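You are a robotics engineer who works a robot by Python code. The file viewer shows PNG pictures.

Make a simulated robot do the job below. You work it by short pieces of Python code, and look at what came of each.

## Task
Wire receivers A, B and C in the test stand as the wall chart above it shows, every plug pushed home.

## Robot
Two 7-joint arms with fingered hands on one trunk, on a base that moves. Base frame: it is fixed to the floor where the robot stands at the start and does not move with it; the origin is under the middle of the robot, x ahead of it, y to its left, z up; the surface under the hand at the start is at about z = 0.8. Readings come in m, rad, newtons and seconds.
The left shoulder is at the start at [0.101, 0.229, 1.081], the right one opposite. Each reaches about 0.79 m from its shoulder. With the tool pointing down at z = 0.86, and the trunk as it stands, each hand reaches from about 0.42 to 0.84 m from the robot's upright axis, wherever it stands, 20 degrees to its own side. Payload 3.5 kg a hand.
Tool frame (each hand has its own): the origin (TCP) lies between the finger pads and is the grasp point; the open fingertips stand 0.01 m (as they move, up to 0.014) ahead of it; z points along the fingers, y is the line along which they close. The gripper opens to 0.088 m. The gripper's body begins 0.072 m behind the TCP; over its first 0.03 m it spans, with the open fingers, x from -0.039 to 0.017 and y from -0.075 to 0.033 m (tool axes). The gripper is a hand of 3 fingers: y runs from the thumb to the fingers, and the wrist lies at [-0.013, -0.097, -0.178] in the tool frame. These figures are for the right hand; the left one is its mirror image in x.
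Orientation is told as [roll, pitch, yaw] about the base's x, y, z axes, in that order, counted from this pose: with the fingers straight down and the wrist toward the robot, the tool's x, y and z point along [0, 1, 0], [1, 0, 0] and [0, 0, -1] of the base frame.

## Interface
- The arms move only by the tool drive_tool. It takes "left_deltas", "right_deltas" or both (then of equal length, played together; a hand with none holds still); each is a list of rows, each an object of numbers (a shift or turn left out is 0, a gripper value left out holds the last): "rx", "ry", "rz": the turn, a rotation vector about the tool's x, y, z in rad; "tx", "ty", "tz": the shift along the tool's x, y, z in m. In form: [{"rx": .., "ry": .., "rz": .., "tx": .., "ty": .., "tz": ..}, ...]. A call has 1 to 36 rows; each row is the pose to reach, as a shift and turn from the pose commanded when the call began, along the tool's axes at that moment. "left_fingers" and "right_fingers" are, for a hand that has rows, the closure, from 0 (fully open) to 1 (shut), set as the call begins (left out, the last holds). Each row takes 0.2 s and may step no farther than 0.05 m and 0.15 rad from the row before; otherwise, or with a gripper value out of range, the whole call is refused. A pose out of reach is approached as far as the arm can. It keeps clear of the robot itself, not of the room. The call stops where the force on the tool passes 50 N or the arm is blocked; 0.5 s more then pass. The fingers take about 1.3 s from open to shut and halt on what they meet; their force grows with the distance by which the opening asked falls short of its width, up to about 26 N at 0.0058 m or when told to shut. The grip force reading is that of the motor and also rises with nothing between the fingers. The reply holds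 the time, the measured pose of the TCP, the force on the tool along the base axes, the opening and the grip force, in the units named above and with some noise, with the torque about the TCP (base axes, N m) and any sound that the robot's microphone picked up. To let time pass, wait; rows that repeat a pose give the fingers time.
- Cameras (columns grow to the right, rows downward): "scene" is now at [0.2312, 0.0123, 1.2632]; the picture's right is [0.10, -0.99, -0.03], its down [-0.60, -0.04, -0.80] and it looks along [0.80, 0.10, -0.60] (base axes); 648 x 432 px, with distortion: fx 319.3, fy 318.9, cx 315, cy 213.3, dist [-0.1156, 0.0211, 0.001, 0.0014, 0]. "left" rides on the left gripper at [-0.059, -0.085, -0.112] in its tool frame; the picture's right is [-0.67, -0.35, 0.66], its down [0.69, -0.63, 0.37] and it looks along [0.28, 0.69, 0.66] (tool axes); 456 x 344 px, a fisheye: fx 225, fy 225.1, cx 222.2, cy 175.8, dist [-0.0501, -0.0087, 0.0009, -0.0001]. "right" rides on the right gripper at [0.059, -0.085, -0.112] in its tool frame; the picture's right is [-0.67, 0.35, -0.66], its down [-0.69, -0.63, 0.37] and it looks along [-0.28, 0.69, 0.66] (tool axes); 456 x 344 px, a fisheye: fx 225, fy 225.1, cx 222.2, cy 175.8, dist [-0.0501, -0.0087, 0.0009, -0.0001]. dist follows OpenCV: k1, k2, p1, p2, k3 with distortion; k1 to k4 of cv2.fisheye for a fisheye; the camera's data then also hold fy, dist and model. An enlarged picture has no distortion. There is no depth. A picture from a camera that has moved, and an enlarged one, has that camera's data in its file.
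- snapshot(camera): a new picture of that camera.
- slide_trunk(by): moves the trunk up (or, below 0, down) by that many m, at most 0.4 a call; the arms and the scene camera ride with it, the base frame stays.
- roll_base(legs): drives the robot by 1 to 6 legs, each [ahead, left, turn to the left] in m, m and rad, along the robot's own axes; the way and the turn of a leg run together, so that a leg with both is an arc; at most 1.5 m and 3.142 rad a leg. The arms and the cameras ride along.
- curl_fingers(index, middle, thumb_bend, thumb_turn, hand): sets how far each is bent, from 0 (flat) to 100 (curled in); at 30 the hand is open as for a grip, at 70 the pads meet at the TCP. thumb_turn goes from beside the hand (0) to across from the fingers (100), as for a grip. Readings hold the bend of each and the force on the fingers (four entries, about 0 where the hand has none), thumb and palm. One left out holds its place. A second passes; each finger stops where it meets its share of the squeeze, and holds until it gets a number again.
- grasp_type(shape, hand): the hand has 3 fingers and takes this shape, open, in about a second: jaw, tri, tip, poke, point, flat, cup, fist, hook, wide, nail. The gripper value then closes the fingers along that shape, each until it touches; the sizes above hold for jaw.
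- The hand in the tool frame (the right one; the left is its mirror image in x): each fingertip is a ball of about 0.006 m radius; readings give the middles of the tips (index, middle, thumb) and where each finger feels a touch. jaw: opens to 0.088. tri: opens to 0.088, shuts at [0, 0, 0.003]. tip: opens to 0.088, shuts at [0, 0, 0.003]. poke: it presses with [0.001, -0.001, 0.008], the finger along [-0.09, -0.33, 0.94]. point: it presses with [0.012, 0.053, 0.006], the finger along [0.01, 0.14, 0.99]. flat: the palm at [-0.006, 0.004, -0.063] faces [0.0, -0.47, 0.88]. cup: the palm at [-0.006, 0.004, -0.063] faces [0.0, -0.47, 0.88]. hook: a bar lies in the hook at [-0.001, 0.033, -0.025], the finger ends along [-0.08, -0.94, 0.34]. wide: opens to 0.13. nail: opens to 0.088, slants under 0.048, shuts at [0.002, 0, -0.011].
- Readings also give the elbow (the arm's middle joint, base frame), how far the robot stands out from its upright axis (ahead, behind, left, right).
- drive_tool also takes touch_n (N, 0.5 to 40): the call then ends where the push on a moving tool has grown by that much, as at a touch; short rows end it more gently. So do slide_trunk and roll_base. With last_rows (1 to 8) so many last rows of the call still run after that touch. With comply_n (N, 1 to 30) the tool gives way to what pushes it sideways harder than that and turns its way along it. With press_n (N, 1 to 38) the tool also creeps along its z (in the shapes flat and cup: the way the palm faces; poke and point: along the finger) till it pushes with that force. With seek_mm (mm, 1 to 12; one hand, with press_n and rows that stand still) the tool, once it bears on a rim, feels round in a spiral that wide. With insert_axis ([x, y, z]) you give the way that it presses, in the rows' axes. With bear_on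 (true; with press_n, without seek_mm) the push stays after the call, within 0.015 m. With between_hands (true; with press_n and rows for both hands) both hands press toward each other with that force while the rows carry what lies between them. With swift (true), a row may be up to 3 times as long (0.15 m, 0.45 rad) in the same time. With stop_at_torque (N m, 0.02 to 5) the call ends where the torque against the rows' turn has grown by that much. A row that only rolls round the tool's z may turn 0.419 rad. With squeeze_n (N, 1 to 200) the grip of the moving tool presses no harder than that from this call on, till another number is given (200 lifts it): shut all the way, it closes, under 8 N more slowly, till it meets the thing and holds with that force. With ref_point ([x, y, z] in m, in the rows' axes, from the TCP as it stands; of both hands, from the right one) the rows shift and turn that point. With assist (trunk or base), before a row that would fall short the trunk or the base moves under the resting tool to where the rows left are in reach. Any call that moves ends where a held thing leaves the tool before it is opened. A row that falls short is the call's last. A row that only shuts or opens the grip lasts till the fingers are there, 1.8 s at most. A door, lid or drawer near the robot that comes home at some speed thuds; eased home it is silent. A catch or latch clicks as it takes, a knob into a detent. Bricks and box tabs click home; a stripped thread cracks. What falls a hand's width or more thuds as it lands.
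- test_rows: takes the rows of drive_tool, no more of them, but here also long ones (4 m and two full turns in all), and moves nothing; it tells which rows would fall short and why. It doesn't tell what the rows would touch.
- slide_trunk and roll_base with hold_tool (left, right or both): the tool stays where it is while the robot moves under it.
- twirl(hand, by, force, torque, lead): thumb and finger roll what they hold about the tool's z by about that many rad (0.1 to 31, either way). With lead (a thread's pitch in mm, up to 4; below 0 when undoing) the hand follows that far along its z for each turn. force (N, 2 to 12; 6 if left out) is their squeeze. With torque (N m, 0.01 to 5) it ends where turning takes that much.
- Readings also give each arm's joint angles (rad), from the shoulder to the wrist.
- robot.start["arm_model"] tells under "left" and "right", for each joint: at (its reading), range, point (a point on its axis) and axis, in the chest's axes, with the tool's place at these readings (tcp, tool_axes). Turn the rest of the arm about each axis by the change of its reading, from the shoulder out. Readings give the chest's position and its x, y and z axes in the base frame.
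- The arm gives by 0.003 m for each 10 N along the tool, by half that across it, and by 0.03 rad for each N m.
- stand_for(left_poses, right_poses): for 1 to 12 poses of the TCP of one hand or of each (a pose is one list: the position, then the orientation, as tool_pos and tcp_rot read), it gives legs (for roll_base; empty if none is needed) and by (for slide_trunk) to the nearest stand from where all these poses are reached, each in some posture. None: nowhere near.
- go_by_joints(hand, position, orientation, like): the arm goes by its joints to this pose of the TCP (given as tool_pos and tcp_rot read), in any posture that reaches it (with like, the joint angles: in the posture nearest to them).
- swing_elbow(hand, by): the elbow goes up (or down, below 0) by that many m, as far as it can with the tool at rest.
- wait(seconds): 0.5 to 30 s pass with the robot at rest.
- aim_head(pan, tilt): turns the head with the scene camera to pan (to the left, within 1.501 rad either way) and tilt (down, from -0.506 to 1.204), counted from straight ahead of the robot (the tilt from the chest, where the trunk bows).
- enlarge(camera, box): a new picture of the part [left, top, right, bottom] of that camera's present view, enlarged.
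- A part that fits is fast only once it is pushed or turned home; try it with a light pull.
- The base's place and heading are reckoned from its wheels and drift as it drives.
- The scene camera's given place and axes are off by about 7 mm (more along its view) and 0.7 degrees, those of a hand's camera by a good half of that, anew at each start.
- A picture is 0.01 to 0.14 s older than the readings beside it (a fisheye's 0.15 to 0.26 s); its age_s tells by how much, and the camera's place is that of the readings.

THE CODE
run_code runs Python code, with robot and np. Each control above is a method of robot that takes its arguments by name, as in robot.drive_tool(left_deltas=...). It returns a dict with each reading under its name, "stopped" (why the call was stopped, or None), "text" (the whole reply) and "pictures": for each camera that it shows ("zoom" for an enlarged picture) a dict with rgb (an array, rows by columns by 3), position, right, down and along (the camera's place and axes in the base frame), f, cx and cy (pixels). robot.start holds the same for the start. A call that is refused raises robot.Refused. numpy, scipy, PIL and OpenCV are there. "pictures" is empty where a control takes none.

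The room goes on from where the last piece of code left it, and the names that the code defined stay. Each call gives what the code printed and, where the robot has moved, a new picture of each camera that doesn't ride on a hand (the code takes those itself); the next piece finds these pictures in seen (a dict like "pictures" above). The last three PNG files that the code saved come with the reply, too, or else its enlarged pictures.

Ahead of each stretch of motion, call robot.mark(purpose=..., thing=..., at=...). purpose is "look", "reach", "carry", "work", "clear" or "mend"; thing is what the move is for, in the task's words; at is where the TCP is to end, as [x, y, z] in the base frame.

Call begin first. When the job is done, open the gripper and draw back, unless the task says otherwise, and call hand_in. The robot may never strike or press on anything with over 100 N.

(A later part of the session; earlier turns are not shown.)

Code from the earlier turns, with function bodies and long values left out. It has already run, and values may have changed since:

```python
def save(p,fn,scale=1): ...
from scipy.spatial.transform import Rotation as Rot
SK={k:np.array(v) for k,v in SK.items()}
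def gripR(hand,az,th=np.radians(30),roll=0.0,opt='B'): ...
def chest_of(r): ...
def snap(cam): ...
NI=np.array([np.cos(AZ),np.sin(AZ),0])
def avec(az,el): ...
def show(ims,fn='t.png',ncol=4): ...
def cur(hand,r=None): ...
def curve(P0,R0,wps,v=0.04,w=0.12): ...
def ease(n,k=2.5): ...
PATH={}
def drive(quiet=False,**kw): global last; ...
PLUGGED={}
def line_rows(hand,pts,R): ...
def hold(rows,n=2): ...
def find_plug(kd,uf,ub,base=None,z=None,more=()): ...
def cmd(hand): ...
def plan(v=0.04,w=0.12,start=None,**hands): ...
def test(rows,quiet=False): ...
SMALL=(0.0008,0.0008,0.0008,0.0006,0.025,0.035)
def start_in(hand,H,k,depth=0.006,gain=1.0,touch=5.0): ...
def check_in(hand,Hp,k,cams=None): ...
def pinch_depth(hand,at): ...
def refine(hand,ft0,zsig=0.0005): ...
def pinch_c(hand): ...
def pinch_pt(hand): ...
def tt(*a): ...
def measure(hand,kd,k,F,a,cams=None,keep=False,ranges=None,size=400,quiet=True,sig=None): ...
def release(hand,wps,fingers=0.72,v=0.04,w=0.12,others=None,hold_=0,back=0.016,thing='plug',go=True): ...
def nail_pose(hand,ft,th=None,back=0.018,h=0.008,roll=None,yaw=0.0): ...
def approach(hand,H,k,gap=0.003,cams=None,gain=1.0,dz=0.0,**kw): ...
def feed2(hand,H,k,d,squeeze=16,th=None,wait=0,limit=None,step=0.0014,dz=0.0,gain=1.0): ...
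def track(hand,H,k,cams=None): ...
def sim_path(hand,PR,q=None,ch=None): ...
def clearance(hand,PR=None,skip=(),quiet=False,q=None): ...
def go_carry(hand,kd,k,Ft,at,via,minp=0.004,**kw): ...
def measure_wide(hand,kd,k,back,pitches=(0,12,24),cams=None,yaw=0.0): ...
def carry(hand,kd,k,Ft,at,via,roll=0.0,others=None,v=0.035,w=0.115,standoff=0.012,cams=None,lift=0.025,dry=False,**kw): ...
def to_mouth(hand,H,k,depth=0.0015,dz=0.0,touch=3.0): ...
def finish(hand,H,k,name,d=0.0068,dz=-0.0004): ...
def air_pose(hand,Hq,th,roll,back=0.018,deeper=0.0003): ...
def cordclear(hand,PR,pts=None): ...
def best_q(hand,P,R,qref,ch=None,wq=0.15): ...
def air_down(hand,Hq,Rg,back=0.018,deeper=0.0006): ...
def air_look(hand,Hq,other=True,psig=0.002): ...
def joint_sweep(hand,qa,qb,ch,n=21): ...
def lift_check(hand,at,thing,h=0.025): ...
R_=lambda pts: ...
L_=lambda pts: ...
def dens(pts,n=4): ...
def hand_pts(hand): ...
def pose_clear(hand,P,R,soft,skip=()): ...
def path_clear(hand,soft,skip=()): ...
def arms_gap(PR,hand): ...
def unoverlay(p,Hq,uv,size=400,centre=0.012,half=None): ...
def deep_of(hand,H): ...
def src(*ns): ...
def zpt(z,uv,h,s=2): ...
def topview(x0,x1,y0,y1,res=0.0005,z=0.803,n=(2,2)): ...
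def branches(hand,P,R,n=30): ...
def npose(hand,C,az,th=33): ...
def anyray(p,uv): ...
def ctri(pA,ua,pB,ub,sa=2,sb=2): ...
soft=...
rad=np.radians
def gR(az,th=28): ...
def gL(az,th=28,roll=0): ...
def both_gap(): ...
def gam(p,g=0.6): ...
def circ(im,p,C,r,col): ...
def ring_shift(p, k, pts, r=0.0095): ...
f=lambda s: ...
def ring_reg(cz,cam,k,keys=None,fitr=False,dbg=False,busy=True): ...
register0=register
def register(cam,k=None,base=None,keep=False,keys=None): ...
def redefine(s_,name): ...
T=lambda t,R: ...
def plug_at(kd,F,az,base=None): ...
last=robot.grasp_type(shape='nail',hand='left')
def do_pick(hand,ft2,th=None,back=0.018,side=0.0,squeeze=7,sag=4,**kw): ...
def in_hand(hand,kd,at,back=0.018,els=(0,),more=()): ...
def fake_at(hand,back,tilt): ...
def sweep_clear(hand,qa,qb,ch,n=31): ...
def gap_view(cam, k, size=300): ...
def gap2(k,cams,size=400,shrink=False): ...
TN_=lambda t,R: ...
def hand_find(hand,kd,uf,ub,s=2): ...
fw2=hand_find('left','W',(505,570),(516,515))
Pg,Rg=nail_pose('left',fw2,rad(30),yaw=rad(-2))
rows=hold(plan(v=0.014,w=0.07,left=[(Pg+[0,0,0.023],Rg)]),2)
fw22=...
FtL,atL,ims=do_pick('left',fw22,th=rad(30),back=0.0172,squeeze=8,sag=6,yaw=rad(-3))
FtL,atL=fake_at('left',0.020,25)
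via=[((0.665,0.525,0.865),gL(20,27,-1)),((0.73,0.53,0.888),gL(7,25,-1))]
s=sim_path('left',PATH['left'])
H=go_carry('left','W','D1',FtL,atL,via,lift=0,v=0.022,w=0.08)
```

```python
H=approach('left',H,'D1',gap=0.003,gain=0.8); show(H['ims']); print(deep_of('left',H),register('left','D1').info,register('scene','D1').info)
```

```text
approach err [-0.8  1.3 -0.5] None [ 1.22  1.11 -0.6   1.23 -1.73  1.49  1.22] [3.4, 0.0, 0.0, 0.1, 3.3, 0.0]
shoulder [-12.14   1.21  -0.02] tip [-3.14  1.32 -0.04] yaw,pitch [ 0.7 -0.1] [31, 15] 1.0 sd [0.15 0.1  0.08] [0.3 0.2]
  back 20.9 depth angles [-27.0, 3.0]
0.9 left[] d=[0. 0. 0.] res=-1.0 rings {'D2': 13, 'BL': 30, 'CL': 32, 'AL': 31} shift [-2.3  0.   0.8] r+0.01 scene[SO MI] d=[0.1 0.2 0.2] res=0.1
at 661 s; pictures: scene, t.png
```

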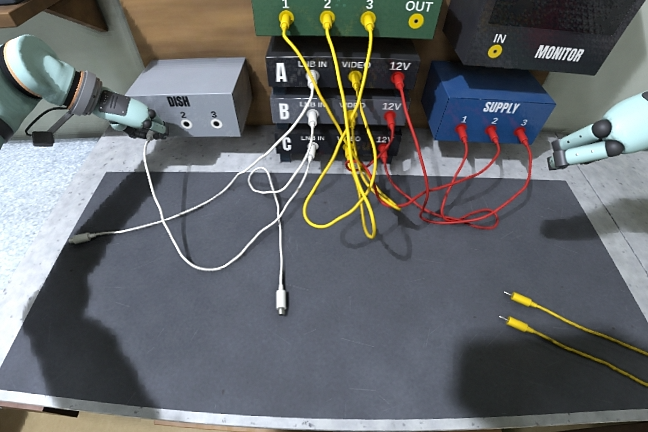

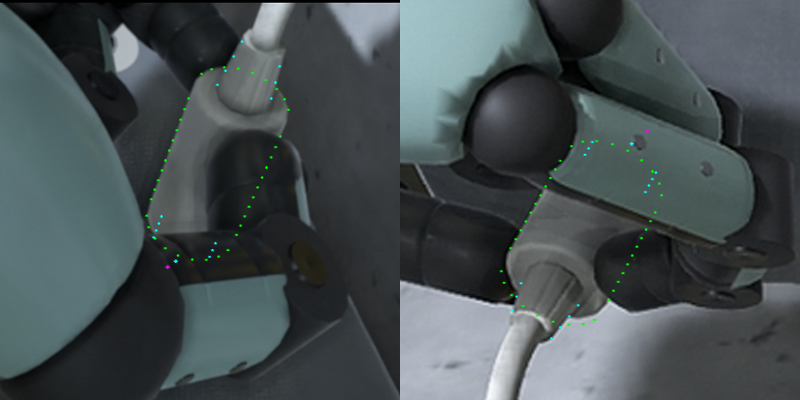

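```python
def register(cam,k=None,base=None,keep=False,keys=None):
    cz=register0(cam,k,base,keep,keys)
    return ring_reg(cz,cam,k) if k is not None else cz
print(register('scene','D1').info)
H=measure('left','W','D1',H['F'],H['a'],sig=SMALL); show(H['ims']); print(deep_of('left',H),(H['F']-pinch_pt('left'))@H['a'])
```

```text
scene[SO MI] d=[0.1 0.2 0.2] res=0.0 rings {'D2': 48, 'D3': 48, 'BL': 32, 'CL': 28, 'AL': 28} shift [-0.1  0.1 -0.1] r-0.01
shoulder [-12.12   1.16   0.07] tip [-3.12  1.27  0.06] yaw,pitch [ 0.7 -0. ] [31, 17] 0.96 sd [0.16 0.11 0.08] [0.3 0.2]
0.9 0.020960667482541048
at 661 s; pictures: t.png
```

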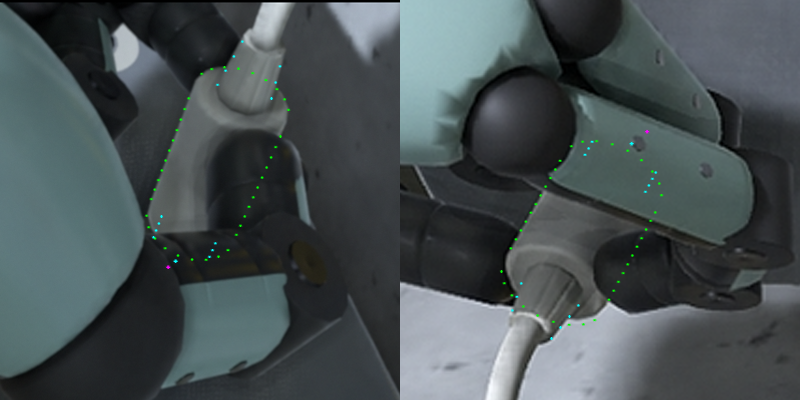

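```python
Hp=start_in('left',H,'D1',depth=0.005,gain=1.15); H=check_in('left',Hp,'D1'); show(H['ims']); print(deep_of('left',H),(H['F']-pinch_pt('left'))@H['a'],pinch_depth('left',cur('left')[1].T@H['a']))
```

```text
start_in moved [ 7.7 -2.1  0.8] wanted [ 8.1 -1.  -0.1] None F [-4.9  0.6 -0.6] [6.8, 0.0, 0.0, 0.0, 7.3, 0.0] None
shoulder [-6.3  -0.43  0.62] tip [2.68 0.05 0.31] yaw,pitch [ 3. -2.] [33, 22] 1.0 sd [0.12 0.09 0.07] [0.3 0.2]
-0.4 0.019808592144189608 [-4.0, 19.0]
at 663 s; pictures: scene, t.png
```

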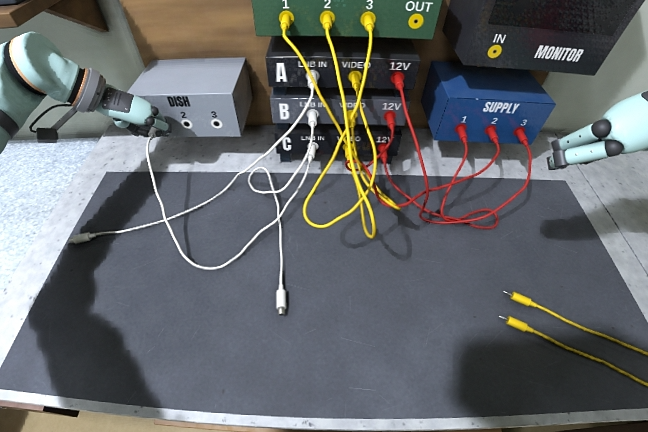

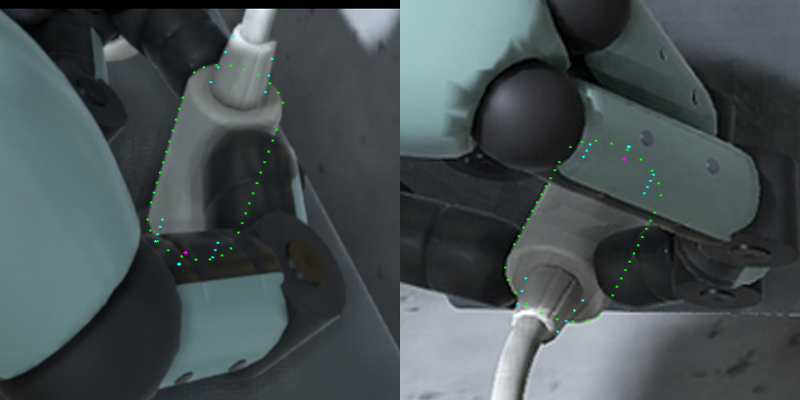

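```python
H=feed2('left',H,'D1',0.005,squeeze=17,th=27,wait=1,dz=-0.0003,gain=0.8); show(H['ims']); print(deep_of('left',H))
```

```text
feed: lat [ 1.5 -1.3] moved [ 3.2  1.8 -1.6] None F [-9.5  1.2 -0.9] [14.9, 0.0, 0.1, 0.0, 16.4, 0.0]  None
shoulder [-4.53  0.02  0.31] tip [4.47 0.09 0.24] yaw,pitch [ 0.4 -0.4] [33, 20] 1.0 sd [0.13 0.1  0.07] [0.3 0.2]
  pinch 18.3 behind shoulder; depth angles [19.0, 39.0]
0.4
at 665 s; pictures: scene, t.png
```

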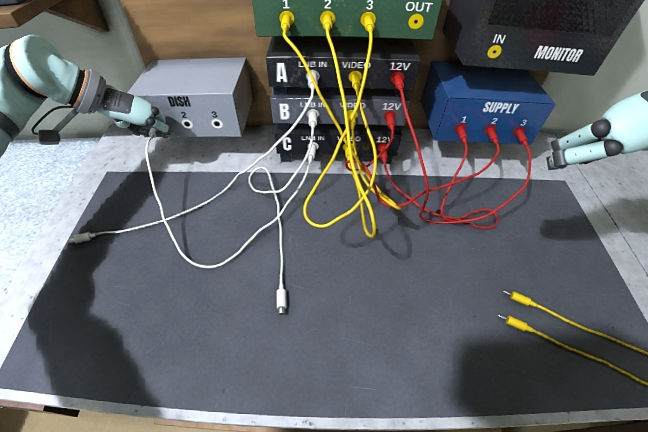

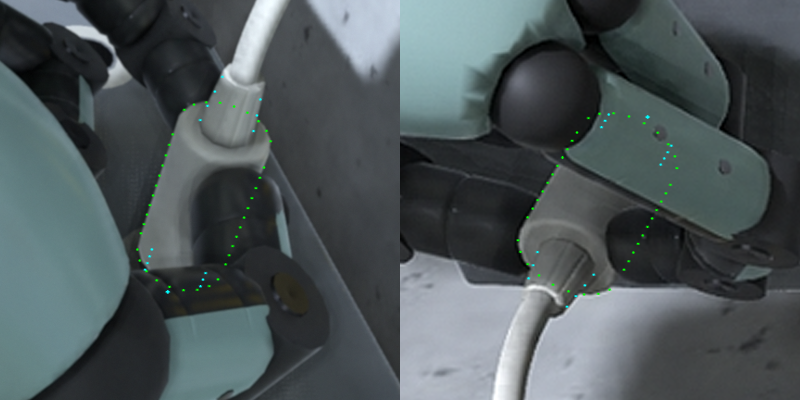

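```python
H=finish('left',H,'D1','W2a',d=0.0082,dz=-0.0004); print(deep_of('left',H),'D1' in PLUGGED)
```

```text
feed: lat [ 0.1 -0.5] moved [5.4 0.9 1. ] None F [-19.1  -2.4  -3.8] [25.4, 0.0, 0.1, 0.1, 24.0, 0.0] SNAP snap
shoulder [-0.04 -0.22  0.39] tip [8.94 0.26 0.33] yaw,pitch [ 3.1 -0.4] [34, 25] 1.0 sd [0.12 0.09 0.06] [0.3 0.2]
  pinch 17.4 behind shoulder; depth angles [30.0, 24.0]
pull: pre 4.1 cmd 8.2 moved [-2.2  1.2 -2. ] F [ 2.7 -2.  -1.1] [22.7, 0.0, 0.0, 0.0, 21.2, 0.1] None
shoulder [ 0.42  0.48 -0.11] tip [ 9.42  0.56 -0.09] yaw,pitch [0.5 0.2] [29, 18] 1.0 sd [0.12 0.13 0.09] [0.4 0.3]
  pinch 19.1 behind shoulder; depth angles [3.0, 10.0]
1.9 True
at 668 s; pictures: scene, t.png
```

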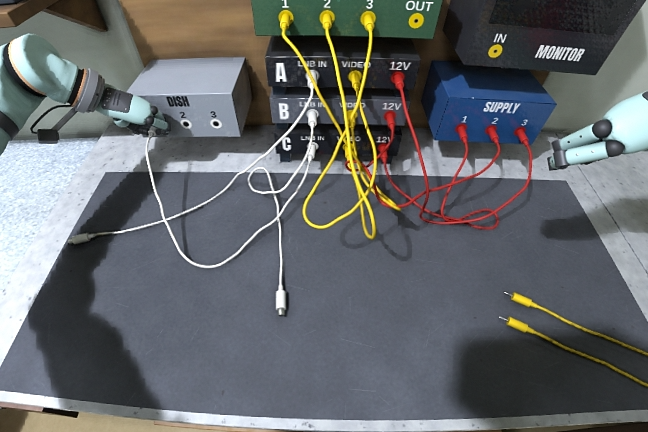

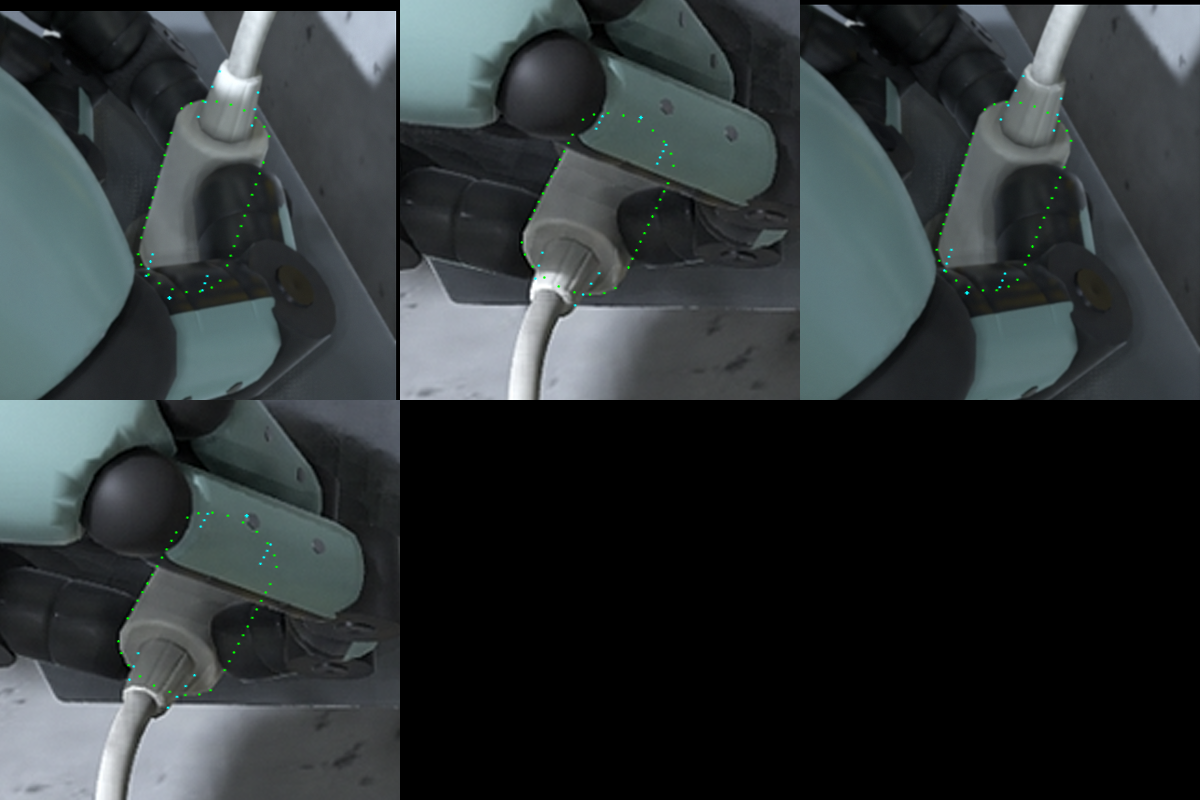

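```python
top=topview(0.45,0.88,0.2,0.70,n=(2,2)); base=snap('scene'); fw3=plug_at('W',(0.5537,0.2762),189,base); ch=chest_of(last)
for C,az in [((0.535,0.375,0.807),205),((0.535,0.375,0.807),225),((0.545,0.36,0.807),215)]:
    P,R=npose('left',C,az,33); print(C,az,{k:v[:2] for k,v in branches('left',P,R,n=16).items()},{k:round(x*1e3) for k,x in pose_clear('left',P,R,soft).items() if k in('Y1','Y3','W1')})
Crev=fw3['F']-fw3['a']*0.013
for C,az in [(Crev,9),((0.535,0.37,0.807),40)]:
    P,R=npose('right',C,az,22); print(az,{k:v[:2] for k,v in branches('right',P,R,n=16).items()},{k:round(x*1e3) for k,x in pose_clear('right',P,R,soft).items() if k in('Y1','Y3','W1')})
```

```text
W F [0.5543 0.2742 0.8073] az -171.4 [52] 1.0
(0.535, 0.375, 0.807) 205 {'+n': (0.57, [1.77, 0.83, -1.7, 1.78, -1.86, 2.29, -0.94])} {'W1': 72, 'Y1': 22, 'Y3': 74}
(0.535, 0.375, 0.807) 225 {'+n': (0.75, [1.73, 0.93, -1.69, 1.77, -1.6, 2.09, -0.65])} {'W1': 71, 'Y1': 62, 'Y3': 114}
(0.545, 0.36, 0.807) 215 {'+n': (0.72, [1.87, 0.8, -1.84, 1.7, -1.57, 2.08, -0.8])} {'W1': 55, 'Y1': 29, 'Y3': 78}
9 {'-p': (0.36, [1.82, 0.73, -1.7, 2.16, 0.9, -0.74, 0.68]), '+n': (0.12, [1.99, 0.69, -1.88, 2.15, -2.74, 0.61, -2.54]), '+p': (0.13, [2.54, 0.3, -2.44, 2.13, 2.46, 0.59, -0.96])} {'W1': 202, 'Y1': 46, 'Y3': 19}
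40 {'-n': (0.42, [2.28, 0.31, -2.09, 1.79, -2.35, -0.12, -2.59]), '+n': (0.64, [2.12, 0.39, -1.92, 1.8, -1.12, 0.17, 2.18]), '+p': (0.5, [2.26, 0.33, -2.07, 1.79, 0.42, 0.1, 0.79])} {'W1': 159, 'Y1': 39, 'Y3': 50}
at 668 s; pictures: top.png
```

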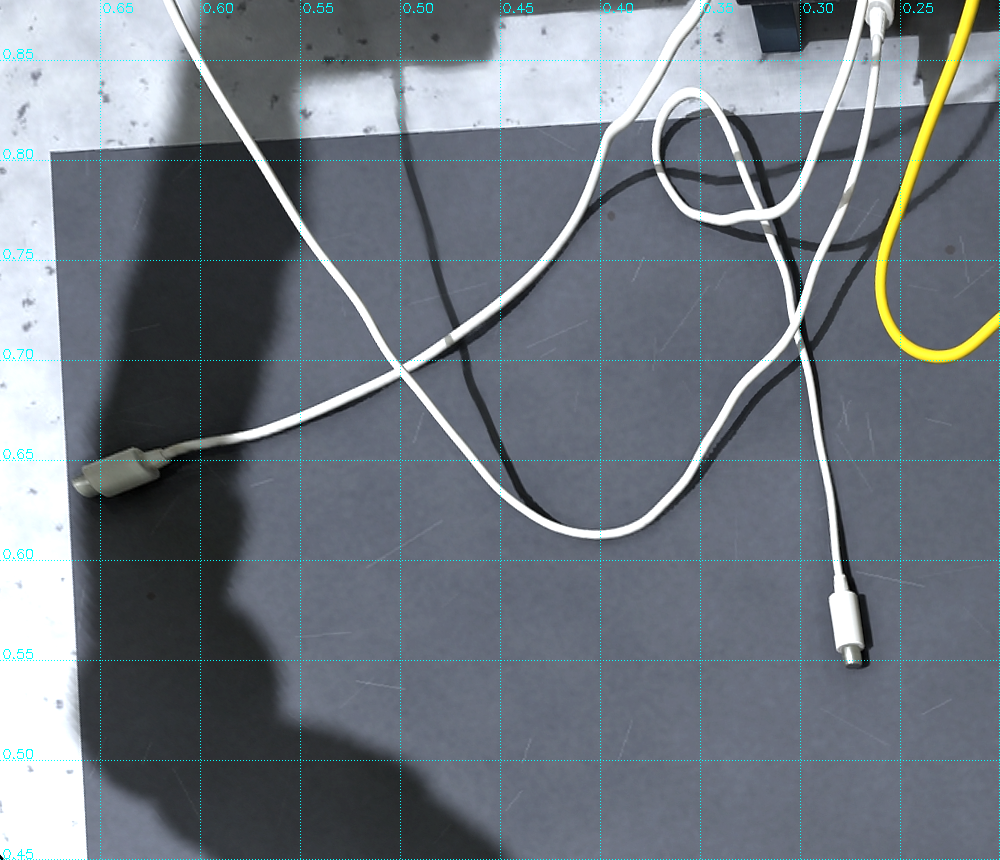

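```python
def rev(ft): a=-avec(ft['az'],0); return dict(ft,F=ft['F']+a*0.0254,az=np.arctan2(a[1],a[0]),a=a)
Pg,Rg=nail_pose('right',rev(fw3),rad(22),back=0.0115)
wR=[((0.57,0.06,0.97),gR(15,24)),((0.535,0.20,0.885),gR(10,22)),(Pg+[-0.01,-0.01,0.04],Rg),(Pg+[0,0,0.022],Rg)]
rows=hold(plan(v=0.04,w=0.12,right=wR),2); test(rows); clearance('right'); print(path_clear('right',soft)); s=sim_path('right',PATH['right']); print(np.round(s[::3],2))
Pe,Re=npose('right',(0.56,0.385,0.807),45,22)
rows2=plan(v=0.04,w=0.12,right=wR+[(Pg,Rg),(Pg+[-0.003,0.02,0.012],gR(15,22)),(Pe+[0,-0.015,0.012],gR(38,22)),(Pe,Re)]); test(rows2); s=sim_path('right',PATH['right']); print(np.round(s[-6:],2))
```

```text
{'right_deltas': 14} every row is in reach
right clear {'table': (-0.016, 11, 12), 'panel': (0.221, 0, 5), 'plug': (0.224, 11, (5, 'AV'))} ik err 0.0 q end [ 0.99  0.41 -0.77  2.16  1.3  -1.68  0.17]
{'panel': 221, 'mat': 22, 'plug': 225, 'S1': 114, 'R2': 111, 'W1': 199, 'R1': 175, 'AR': 175, 'Y1': 51, 'Y3': 26}
[[ 0.96  1.41 -0.09  2.05  2.6  -1.68 -0.56  0.    0.43 -0.3   1.04]
 [ 0.98  1.33 -0.22  2.4   2.24 -1.44 -0.23  0.    0.44 -0.29  1.02]
 [ 1.08  0.83 -0.52  2.51  1.8  -1.74  0.32  0.01  0.52 -0.19  0.93]
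 [ 1.04  0.47 -0.75  2.28  1.41 -1.77  0.3   0.    0.52 -0.09  0.86]]
{'right_deltas': 18} every row is in reach
[[ 1.05  0.34 -0.82  2.03  1.37 -1.63 -0.01  0.    0.51 -0.05  0.85]
 [ 1.1   0.29 -0.84  1.94  1.43 -1.59 -0.14  0.    0.52 -0.04  0.86]
 [ 1.15  0.24 -0.85  1.83  1.5  -1.56 -0.28  0.    0.53 -0.01  0.87]
 [ 1.2   0.19 -0.85  1.72  1.59 -1.55 -0.43  0.    0.53  0.    0.87]
 [ 1.2   0.16 -0.85  1.64  1.64 -1.53 -0.56  0.    0.53  0.01  0.87]
 [ 1.2   0.15 -0.85  1.61  1.67 -1.52 -0.62  0.    0.53  0.01  0.87]]
at 668 s; pictures: scene
```

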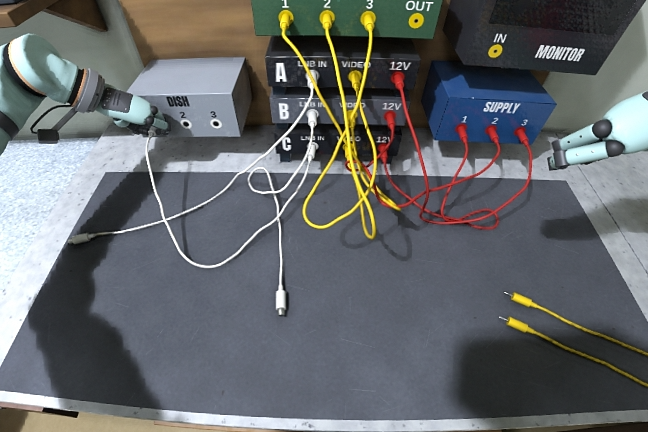

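```python
def poseA(C,az,th,roll=2.0):
    R=gripR('left',rad(az),rad(th),rad(roll),opt='A'); return np.array(C)-R@np.array([-0.0022,-0.0005,-0.011]),R
soft['W2']=dens([SK['D1']-NI*0.036,(0.76,0.53,0.885),(0.70,0.50,0.845),(0.635,0.445,0.805),(0.612,0.40,0.803),(0.65,0.35,0.803),(0.70,0.305,0.812),(0.77,0.268,0.84),SK['CL']-NI*0.036])
Cw=fw3['F']-fw3['a']*0.018
for nm,C,az,th in [('pick',Cw,188.6,33),('pick',Cw,188.6,40),('D3',SK['D3']-NI*0.016,3,30),('D3',SK['D3']-NI*0.016,3,38),('D3 standoff',SK['D3']-NI*0.04,3,34)]:
    P,R=poseA(C,az,th); print(nm,th,{k:v for k,v in branches('left',P,R,n=20).items() if v[0]>0.02},{k:round(x*1e3) for k,x in pose_clear('left',P,R,soft).items() if k in('panel','plug','Y1','Y3','W1','S1','W2')},np.round(P+R@np.array([-0.062,-0.092,-0.118]),3))
```

```text
pick 33 {'+n': (0.7, [1.39, 0.98, -1.3, 1.78, -1.24, 1.15, 2.3], [0.5, 0.62, 1.0]), '-n': (0.11, [2.19, 0.74, -2.45, 1.77, -2.52, -0.87, -1.33], [0.54, 0.51, 1.17]), '-p': (0.44, [1.22, 0.92, -1.06, 1.78, 2.43, -1.32, -0.06], [0.49, 0.62, 0.96])} {'panel': 131, 'plug': 142, 'S1': 140, 'W1': 80, 'Y1': 34, 'Y3': 86, 'W2': 54} [0.566 0.373 0.926]
pick 40 {'-n': (0.19, [2.1, 0.75, -2.37, 1.68, -2.58, -1.01, -1.14], [0.54, 0.52, 1.15]), '+n': (0.82, [1.54, 0.97, -1.54, 1.7, -0.94, 1.13, 2.15], [0.51, 0.61, 1.03])} {'panel': 116, 'plug': 128, 'S1': 139, 'W1': 64, 'Y1': 36, 'Y3': 87, 'W2': 43} [0.581 0.375 0.924]
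D3 30 {'+n': (0.47, [2.13, 0.71, -2.0, 1.42, -2.39, 1.78, -0.8], [0.55, 0.5, 1.16]), '-p': (0.3, [1.64, 0.73, -1.22, 1.42, 1.68, -2.44, -2.7], [0.55, 0.54, 1.04])} {'panel': -1, 'plug': 36, 'S1': 16, 'W1': 45, 'Y1': 73, 'Y3': 44, 'W2': 62} [0.827 0.328 1.02 ]
D3 38 {'-p': (0.39, [1.72, 0.79, -1.4, 1.52, 1.59, -2.28, -2.61], [0.55, 0.55, 1.06]), '+n': (0.37, [2.14, 0.72, -2.05, 1.51, -2.49, 1.75, -0.6], [0.55, 0.5, 1.16])} {'panel': 10, 'plug': 43, 'S1': 31, 'W1': 42, 'Y1': 63, 'Y3': 50, 'W2': 61} [0.81  0.327 1.019]
D3 standoff 34 {'+n': (0.27, [2.07, 0.79, -1.9, 1.6, -2.6, 1.92, -0.73], [0.54, 0.52, 1.15])} {'panel': 31, 'plug': 44, 'S1': 38, 'W1': 42, 'Y1': 63, 'Y3': 51, 'W2': 64} [0.795 0.326 1.02 ]
at 668 s; pictures: none, as the robot has not moved
```

```python
RK=np.array([0.594,0.263,0.8003]); Rr=gL(-85,28); cN=np.array([-0.002,-0.001,-0.011])
wL=[((0.775,0.533,0.935),gL(0,27)),((0.68,0.48,0.95),gL(-30,26)),((0.605,0.35,0.895),gL(-72,27)),(RK+[0,0.008,0.055]-Rr@cN,Rr),(RK+[0,0,0.024]-Rr@cN,Rr)]
rows=release('left',wL,v=0.038,w=0.125,hold_=1); test(rows); clearance('left',skip=('D1',)); print(path_clear('left',soft,skip=('D1',)))
print({k:round(x*1e3) for k,x in pose_clear('left',RK+[0,0,0.007]-Rr@cN,Rr,soft).items()})
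```

```text
{'left_deltas': 21} every row is in reach
left clear {'table': (0.022, 17, 8), 'panel': (0.019, 0, 8), 'plug': (0.095, 15, (5, 'S1'))} ik err 0.0 q end [ 1.33  0.76 -1.    1.67 -1.68  1.86  0.41]
{'panel': 18, 'mat': 17, 'plug': 96, 'S1': 73, 'R2': 148, 'W1': 53, 'R1': 227, 'AR': 189, 'Y1': 26, 'Y3': 82, 'W2': 13}
{'panel': 109, 'mat': 0, 'plug': 99, 'S1': 81, 'R2': 146, 'W1': 47, 'R1': 228, 'AR': 190, 'Y1': 24, 'Y3': 88, 'W2': 56}
at 668 s; pictures: scene
```

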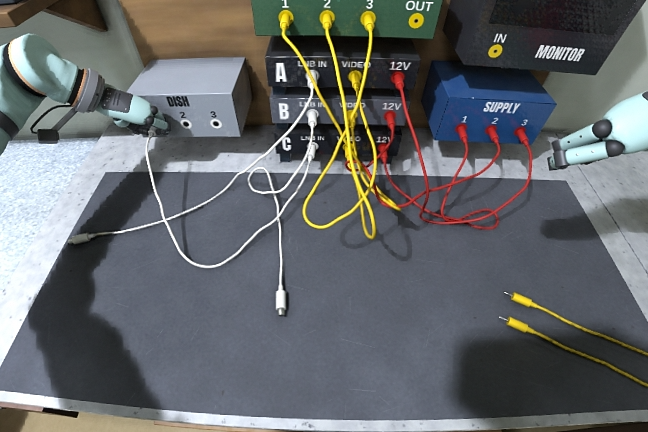

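```python
robot.mark(purpose='reach',thing='white plug for DISH 3',at=(RK+[0,0,0.007]-Rr@cN).tolist())
r=drive(**rows,left_fingers=0.73); print(pinch_pt('left')); v=snap('left'); save(v,'l.png',2)
```

```text
t=673.0 stopped=None
 L P[0.5938, 0.255, 0.8168] rot[0.486, 0.004, -3.057] F[-0.5, 0.9, 0.4] w=0.0232 g=0.1 q[1.31, 0.74, -0.96, 1.68, -1.72, 1.89, 0.42] el[0.52, 0.57, 0.96]
 R P[0.6384, -0.0195, 1.0291] rot[-0.449, -0.001, 1.921] F[-0.4, 0.3, 0.1] w=0.0220 g=0.1 q[0.98, 1.42, -0.1, 1.99, 2.64, -1.72, -0.6] el[0.43, -0.3, 1.05]
 left joints allow a turn about the tool's z of: [2.793, -2.443]
[0.5931 0.2614 0.825 ]
at 673 s; pictures: scene, l.png
```

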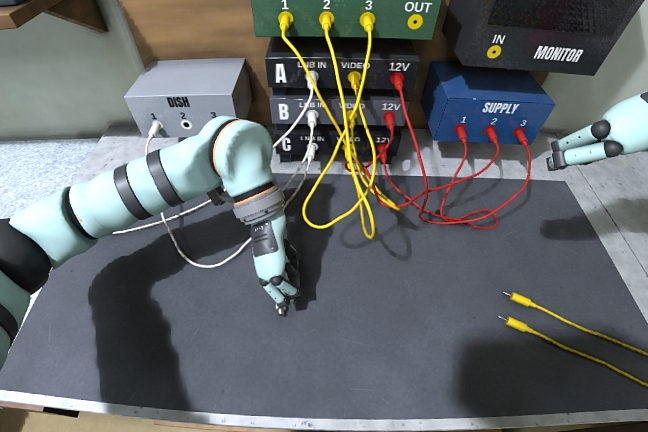

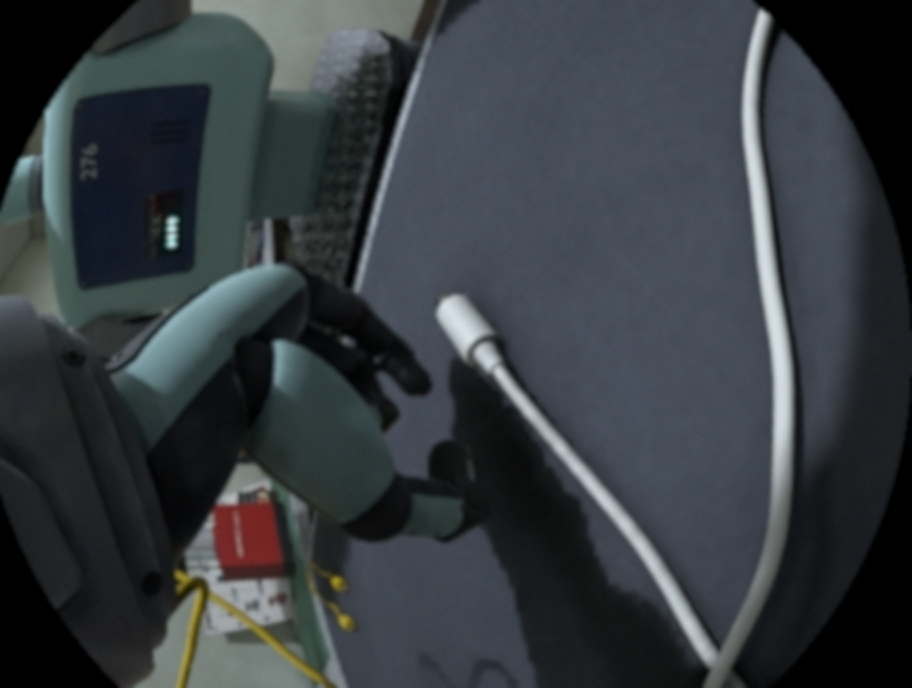

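```python
P0,R0=cur('left'); z0=0.8098; dz=z0-pinch_pt('left')[2]
r=drive(quiet=True,left_deltas=line_rows('left',[P0+[0,0.001*f,dz*f] for f in (0.35,0.8,1.0)],R0),left_fingers=0.97)
P0,R0=cur('left'); cN=pinch_c('left'); z0=pinch_pt('left')[2]; print(pinch_pt('left'),r['left_finger forces'])
st=[TN_((0.588,0.32,z0),gL(-90,28)),TN_((0.577,0.37,z0),gL(-97,28)),TN_((0.565,0.412,z0),gL(-105,28))]
fn_,_=curve(P0,R0,st,v=0.02,w=0.1); Ps,Rs=fn_(ease(10,2.0)[0])
rows={'left_deltas':line_rows('left',list(Ps)+[Ps[-1]],list(Rs)+[Rs[-1]])}
if test(rows):
    robot.mark(purpose='work',thing='rake the white plug clear of the hanging yellow loops',at=Ps[-1].tolist())
    r=drive(quiet=True,**rows,press_n=1.5,insert_axis=(R0.T@np.array([0,0,-1.])).tolist()); print(r['stopped'],pinch_pt('left'),r['left_contact_force'])
    top=topview(0.45,0.88,0.2,0.70,n=(2,2)); v=snap('left'); save(v,'l.png',2)
```

```text
[0.5946 0.2648 0.81  ] [0.0, 0.0, 0.0, 0.0, 0.1, 0.0]
{'left_deltas': 11} every row is in reach
None [0.563  0.4121 0.8069] [0.5, -0.4, 1.9]
at 677 s; pictures: scene, top.png, l.png
```

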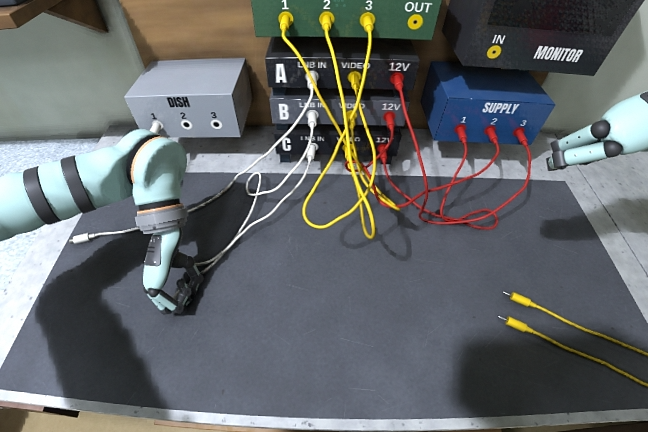

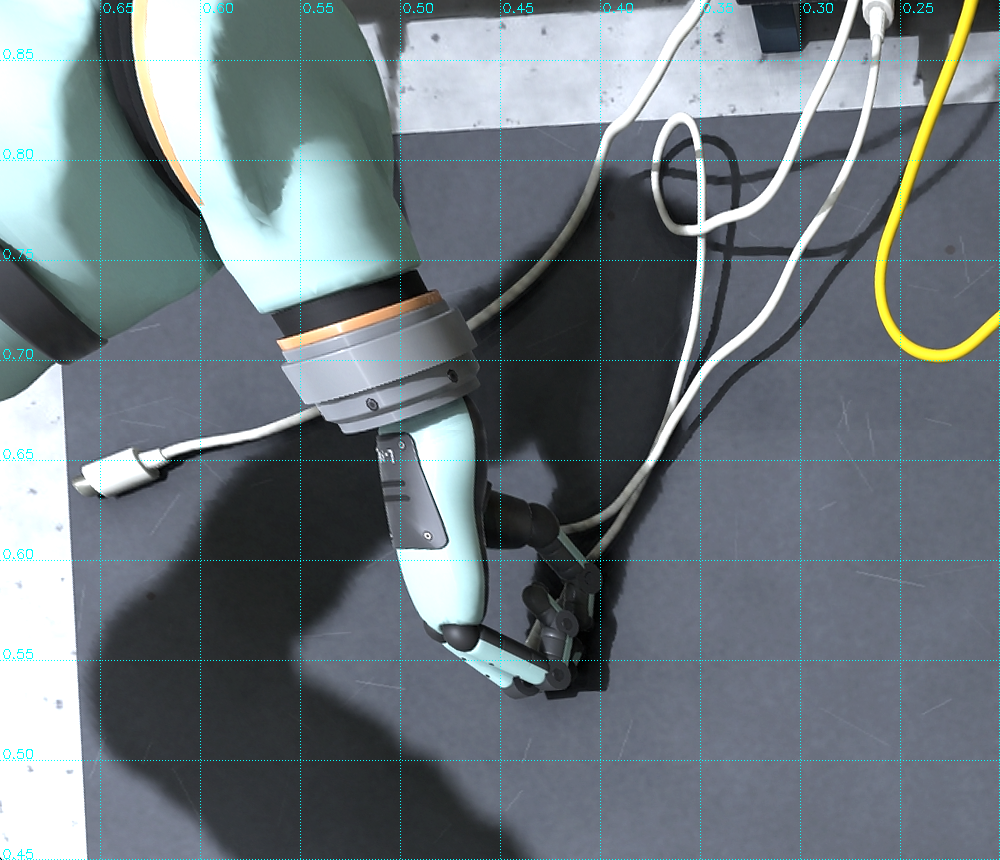

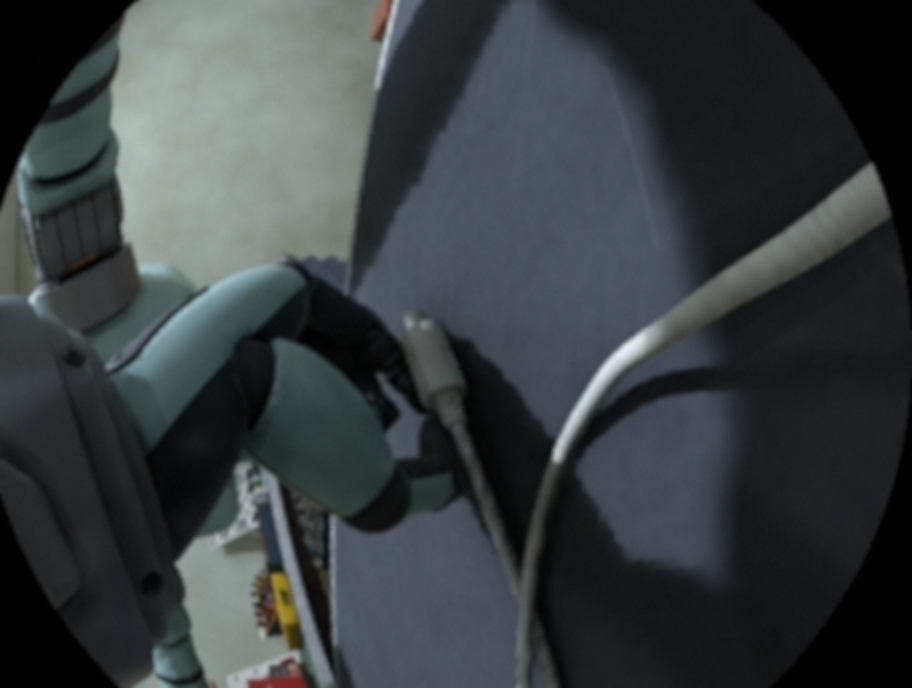

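```python
fw3=hand_find('left','W',(425,330),(445,392)); show([fw3['im']]); ch=chest_of(last)
C3=fw3['F']-fw3['a']*0.018
for C,az in [(C3,np.degrees(fw3['az'])),(C3+[0,-0.02,0],170),(C3+[0,-0.04,0],175)]:
    for th in (26,33):
        P,R=npose('left',C,az,th); print(np.round(C,3),round(az),th,{k:v[:2] for k,v in branches('left',P,R,n=20).items() if v[0]>0.01},{k:round(x*1e3) for k,x in pose_clear('left',P,R,soft).items() if k in('Y1','Y3','W1')})
```

```text
W [0.5471 0.432  0.8081] 156.8 [51] 1.0
[0.564 0.425 0.808] 157 26 {'-p': (0.24, [1.75, 0.87, -1.67, 2.06, 2.57, -2.62, -2.67]), '+n': (0.18, [2.35, 0.57, -2.39, 2.04, -1.75, 1.55, -1.13])} {'W1': 107, 'Y1': 44, 'Y3': 85}
[0.564 0.425 0.808] 157 33 {'-p': (0.17, [1.84, 0.82, -1.79, 1.97, 2.6, -2.52, -2.84]), '+n': (0.29, [2.23, 0.62, -2.27, 1.96, -1.86, 1.81, -1.33])} {'W1': 104, 'Y1': 29, 'Y3': 73}
[0.564 0.405 0.808] 170 26 {'-p': (0.25, [1.9, 0.79, -1.83, 1.93, 2.59, -2.32, -2.75]), '+n': (0.58, [1.94, 0.78, -1.88, 1.93, -2.19, 2.25, -1.28])} {'W1': 110, 'Y1': 23, 'Y3': 63}
[0.564 0.405 0.808] 170 33 {'+n': (0.57, [2.01, 0.71, -1.99, 1.84, -2.03, 2.18, -1.37]), '-p': (0.06, [2.38, 0.4, -2.51, 1.82, 2.71, -1.54, 2.74])} {'W1': 96, 'Y1': 7, 'Y3': 55}
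[0.564 0.385 0.808] 175 26 {'+n': (0.63, [1.95, 0.73, -1.87, 1.87, -2.1, 2.24, -1.21])} {'W1': 104, 'Y1': 8, 'Y3': 44}
[0.564 0.385 0.808] 175 33 {'+n': (0.41, [2.14, 0.59, -2.16, 1.77, -1.72, 1.97, -1.27]), '-p': (0.08, [2.33, 0.42, -2.42, 1.76, 2.79, -1.66, 2.86])} {'W1': 88, 'Y1': -7, 'Y3': 39}
at 677 s; pictures: t.png
```

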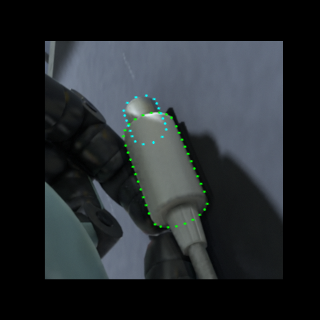

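```python
P0,R0=cmd('left'); fw3p=dict(fw3,F=fw3['F']+[0,-0.006,0],az=fw3['az']+rad(3)); fw3p['a']=avec(fw3p['az'],0)
Pg,Rg=nail_pose('left',fw3p,rad(31))
wl=[(P0+[0,-0.005,0.018],R0),(P0+[0,-0.003,0.048],gL(-118,26)),(Pg+[0.002,-0.004,0.055],gL(-165,28)),(Pg+[0,0,0.036],gL(-195,31,-2)),(Pg+[0,0,0.024],Rg)]
rows=hold(plan(v=0.02,w=0.135,left=wl),2); ok=test(rows); pc=path_clear('left',soft); print(pc); s=sim_path('left',PATH['left']); print(np.round(s[::4],2))
if ok and pc['Y1']>5:
    robot.mark(purpose='reach',thing='white plug for DISH 3',at=Pg.tolist())
    r=drive(**rows,left_fingers=0.72); v=snap('left'); save(v,'l.png',2)
```

```text
{'left_deltas': 18} every row is in reach
{'panel': 112, 'mat': 6, 'plug': 104, 'S1': 91, 'R2': 149, 'W1': 59, 'R1': 247, 'AR': 199, 'Y1': 32, 'Y3': 68, 'W2': 8}
[[ 1.34  1.1  -1.18  1.76 -1.73  2.14 -0.27  0.    0.47  0.65  1.01]
 [ 1.63  1.06 -1.4   1.77 -1.84  2.37 -0.64  0.    0.5   0.62  1.07]
 [ 1.89  0.98 -1.71  1.81 -1.97  2.42 -1.13  0.    0.52  0.59  1.12]
 [ 2.05  0.86 -1.9   1.91 -2.1   2.33 -1.42  0.    0.53  0.54  1.15]]
t=680.2 stopped=None
 L P[0.5581, 0.4238, 0.8248] rot[0.545, -0.039, 1.217] F[-0.3, 0.5, 0.8] w=0.0251 g=0.1 q[2.01, 0.82, -1.9, 2.0, -2.27, 2.34, -1.52] el[0.54, 0.54, 1.14]
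 R P[0.6384, -0.0196, 1.0291] rot[-0.449, -0.001, 1.921] F[-0.6, -0.1, -0.3] w=0.0220 g=0.0 q[0.98, 1.42, -0.1, 1.99, 2.64, -1.72, -0.6] el[0.43, -0.3, 1.04]
 left_mean force: [0.11, 0.54, 0.01] | right_mean force: [0.05, 0.45, -0.19] | left joints allow a turn about the tool's z of: [1.745, -4.712]
at 680 s; pictures: scene, l.png
```

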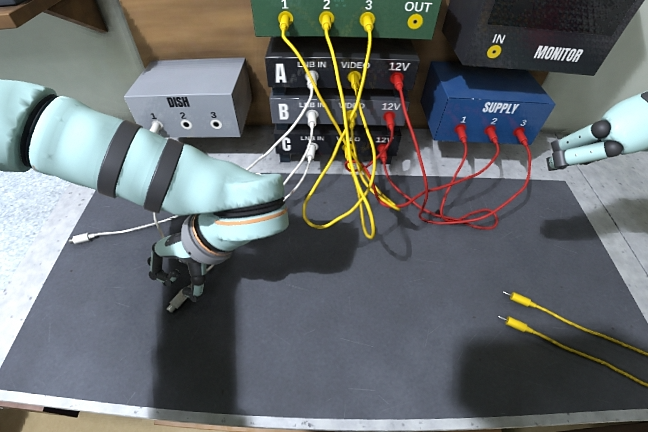

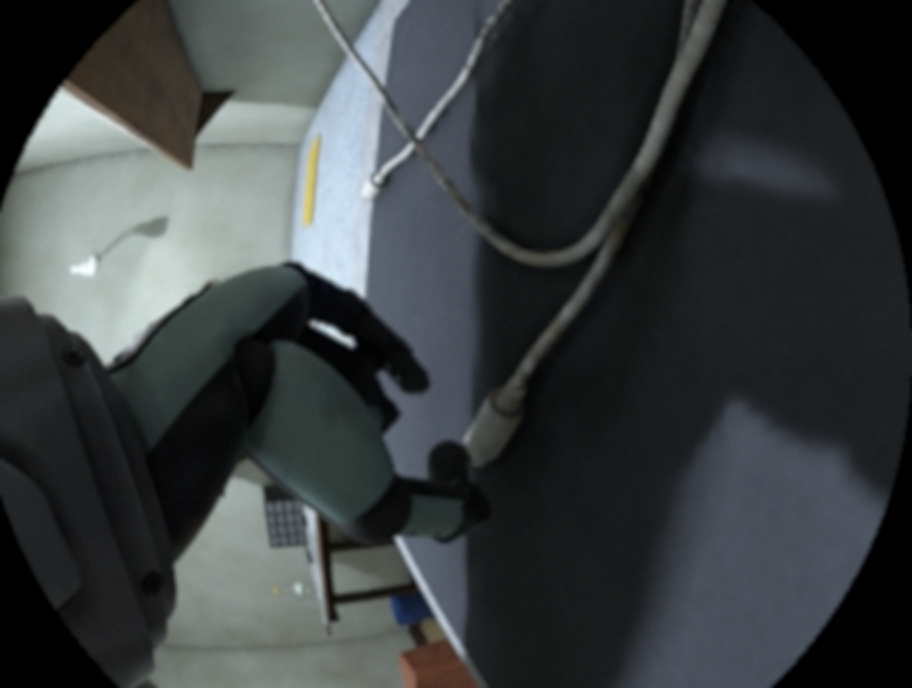

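```python
fw3=hand_find('left','W',(483,450),(508,403)); fs=find_plug('W',(174,305),(186,292)); show([fw3['im'],fs['im']])
Pg,Rg=nail_pose('left',fw3,rad(31)); print(Pg,cur('left')[0],np.degrees(Rot.from_matrix(Rg@cur('left')[1].T).as_rotvec()))
print({k:round(x*1e3) for k,x in pose_clear('left',Pg,Rg,soft).items()},branches('left',Pg,Rg,n=12))
```

```text
W [0.5456 0.4277 0.8084] 153.1 [52] 1.0
W F [0.5434 0.429  0.8073] az 153.0 [47] 1.0
[0.5553 0.4237 0.8004] [0.5581 0.4238 0.8248] [-0.3056 -0.1133 -6.6516]
{'panel': 214, 'mat': 1, 'plug': 177, 'S1': 129, 'R2': 145, 'W1': 108, 'R1': 242, 'AR': 208, 'Y1': 36, 'Y3': 74, 'W2': 35} {'+n': (0.5, [2.0, 0.77, -1.97, 2.02, -2.29, 2.21, -1.47], [0.55, 0.52, 1.13])}
at 680 s; pictures: t.png
```

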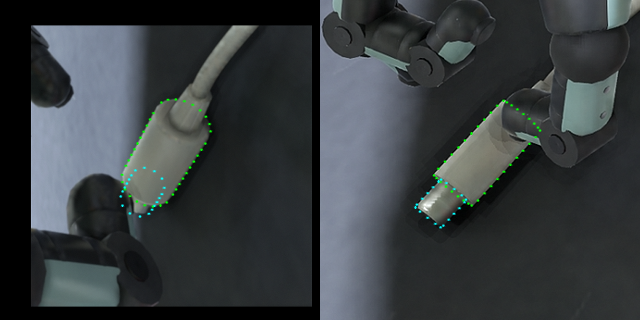

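```python
FtL,atL,ims=do_pick('left',fw3,th=rad(31),back=0.0168,squeeze=8,sag=6); show(ims); print(last['left_joint angles'])
if atL is not None:
    lift_check('left',atL,'white plug for DISH 3',h=0.022); Hl=in_hand('left','W',atL,0.018,els=(-4,),more=('scene',)); show(ims+Hl['ims'],ncol=2)
```

```text
down touch z err -2.0 [0.0, 0.1, 0.0, 0.0, 2.8, 0.0] [None, None, [-0.0059, -0.0136, -0.0065]]
plug: back 15.4 left 0.7 daz -0.4 [49] 0.8 ez -2.0
shut None [ 1.2 -1.5  1.1] [[-0.0036, 0.0093, -0.0108], [0.0072, -0.0032, -0.0452], [-0.0026, -0.0125, -0.012]] [5.0, 0.1, 0.0, 0.0, 3.9, 0.0] [[-0.0022, 0.0054, -0.009], None, [-0.002, -0.0088, -0.0115]] centre z 0.8077
pinch 18.9 mm behind the shoulder, tilt 25
[1.969, 0.784, -1.923, 2.033, -2.335, 2.265, -1.484]
None [[-0.0032, 0.009, -0.0103], [0.0071, -0.0017, -0.0457], [-0.0017, -0.0137, -0.0119]] [2.8, 0.0, 0.0, 0.1, 2.6, 0.0] [[-0.0024, 0.005, -0.0118], None, [-0.003, -0.0095, -0.0114]] [-23.0, 13.0]
in hand: back 20.6 deep -0.2 az,el [152.9   2.6] tilt 28 [23, 67] 0.96 [-23.0, 14.0] [2.8, 0.0, 0.0, 0.1, 2.6, 0.0]
at 686 s; pictures: scene, t.png
```

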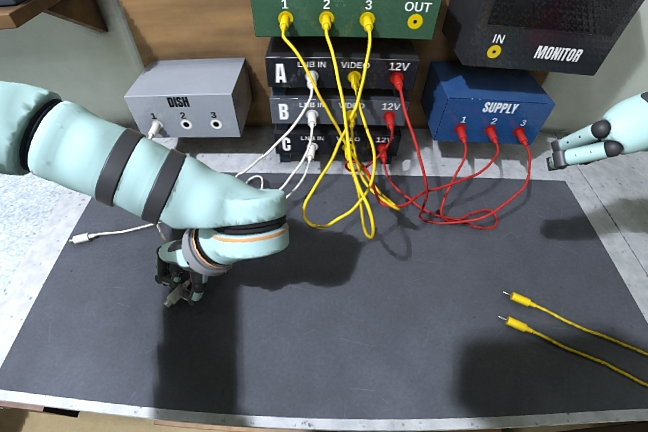

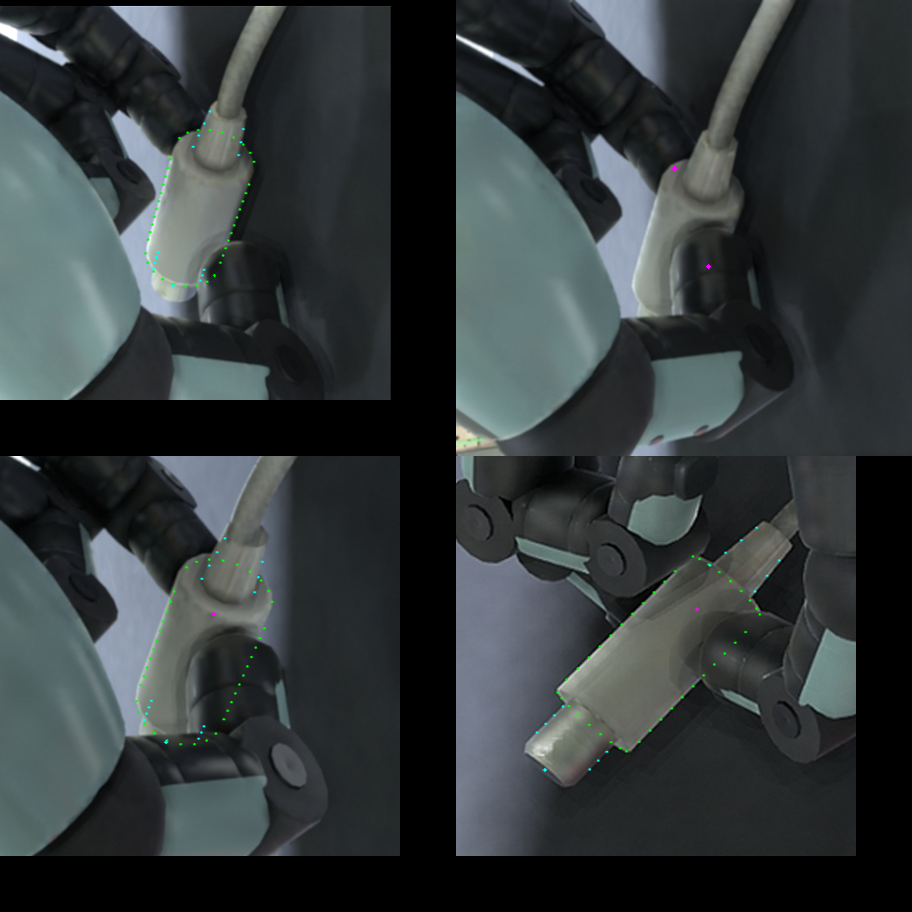

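```python
FtL,atL=fake_at('left',0.020,26)
via=[((0.578,0.42,0.872),gL(-188,30,-1)),((0.61,0.40,0.915),gL(-125,28,-1)),((0.655,0.40,0.925),gL(-58,27,-1)),((0.725,0.413,0.912),gL(-8,26,-1))]
kw=dict(lift=0,v=0.022,w=0.125)
carry('left','W','D3',FtL,atL,via,dry=True,**kw); pc=path_clear('left',soft); print(pc); s=sim_path('left',PATH['left']); print(np.round(s[::6],2),len(s))
```

```text
{'left_deltas': 36} left hand would fall short: row 27, 28, 29, 30, 31, 32, 33, 34, 35, 36 (row 27: joint 3, 7 at its end (1 is at the shoulder); short by 0.002 m and 0.768 rad; another posture of the arm reaches the last pose; with assist the robot looks for a place from which the rows are in reach)
{'panel': 31, 'mat': 28, 'plug': 59, 'S1': 51, 'R2': 149, 'W1': 40, 'R1': 246, 'AR': 191, 'Y1': 28, 'Y3': 68, 'W2': 52}
[[ 2.04  0.81 -1.92  2.02 -2.28  2.28 -1.52  0.    0.54  0.53  1.14]
 [ 2.12  0.88 -1.91  1.66 -1.95  2.47 -1.45  0.    0.53  0.54  1.17]
 [ 1.99  1.   -1.73  1.49 -1.63  2.44 -0.87  0.    0.52  0.58  1.14]
 [ 1.77  1.2  -1.44  1.54 -1.27  2.    0.01  0.    0.48  0.64  1.11]
 [ 1.64  1.37 -1.31  1.72 -1.06  1.34  0.86  0.    0.44  0.68  1.1 ]
 [ 1.68  1.31 -1.4   1.67 -1.26  0.84  1.69  0.    0.46  0.67  1.1 ]] 34
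at 686 s; pictures: scene
```

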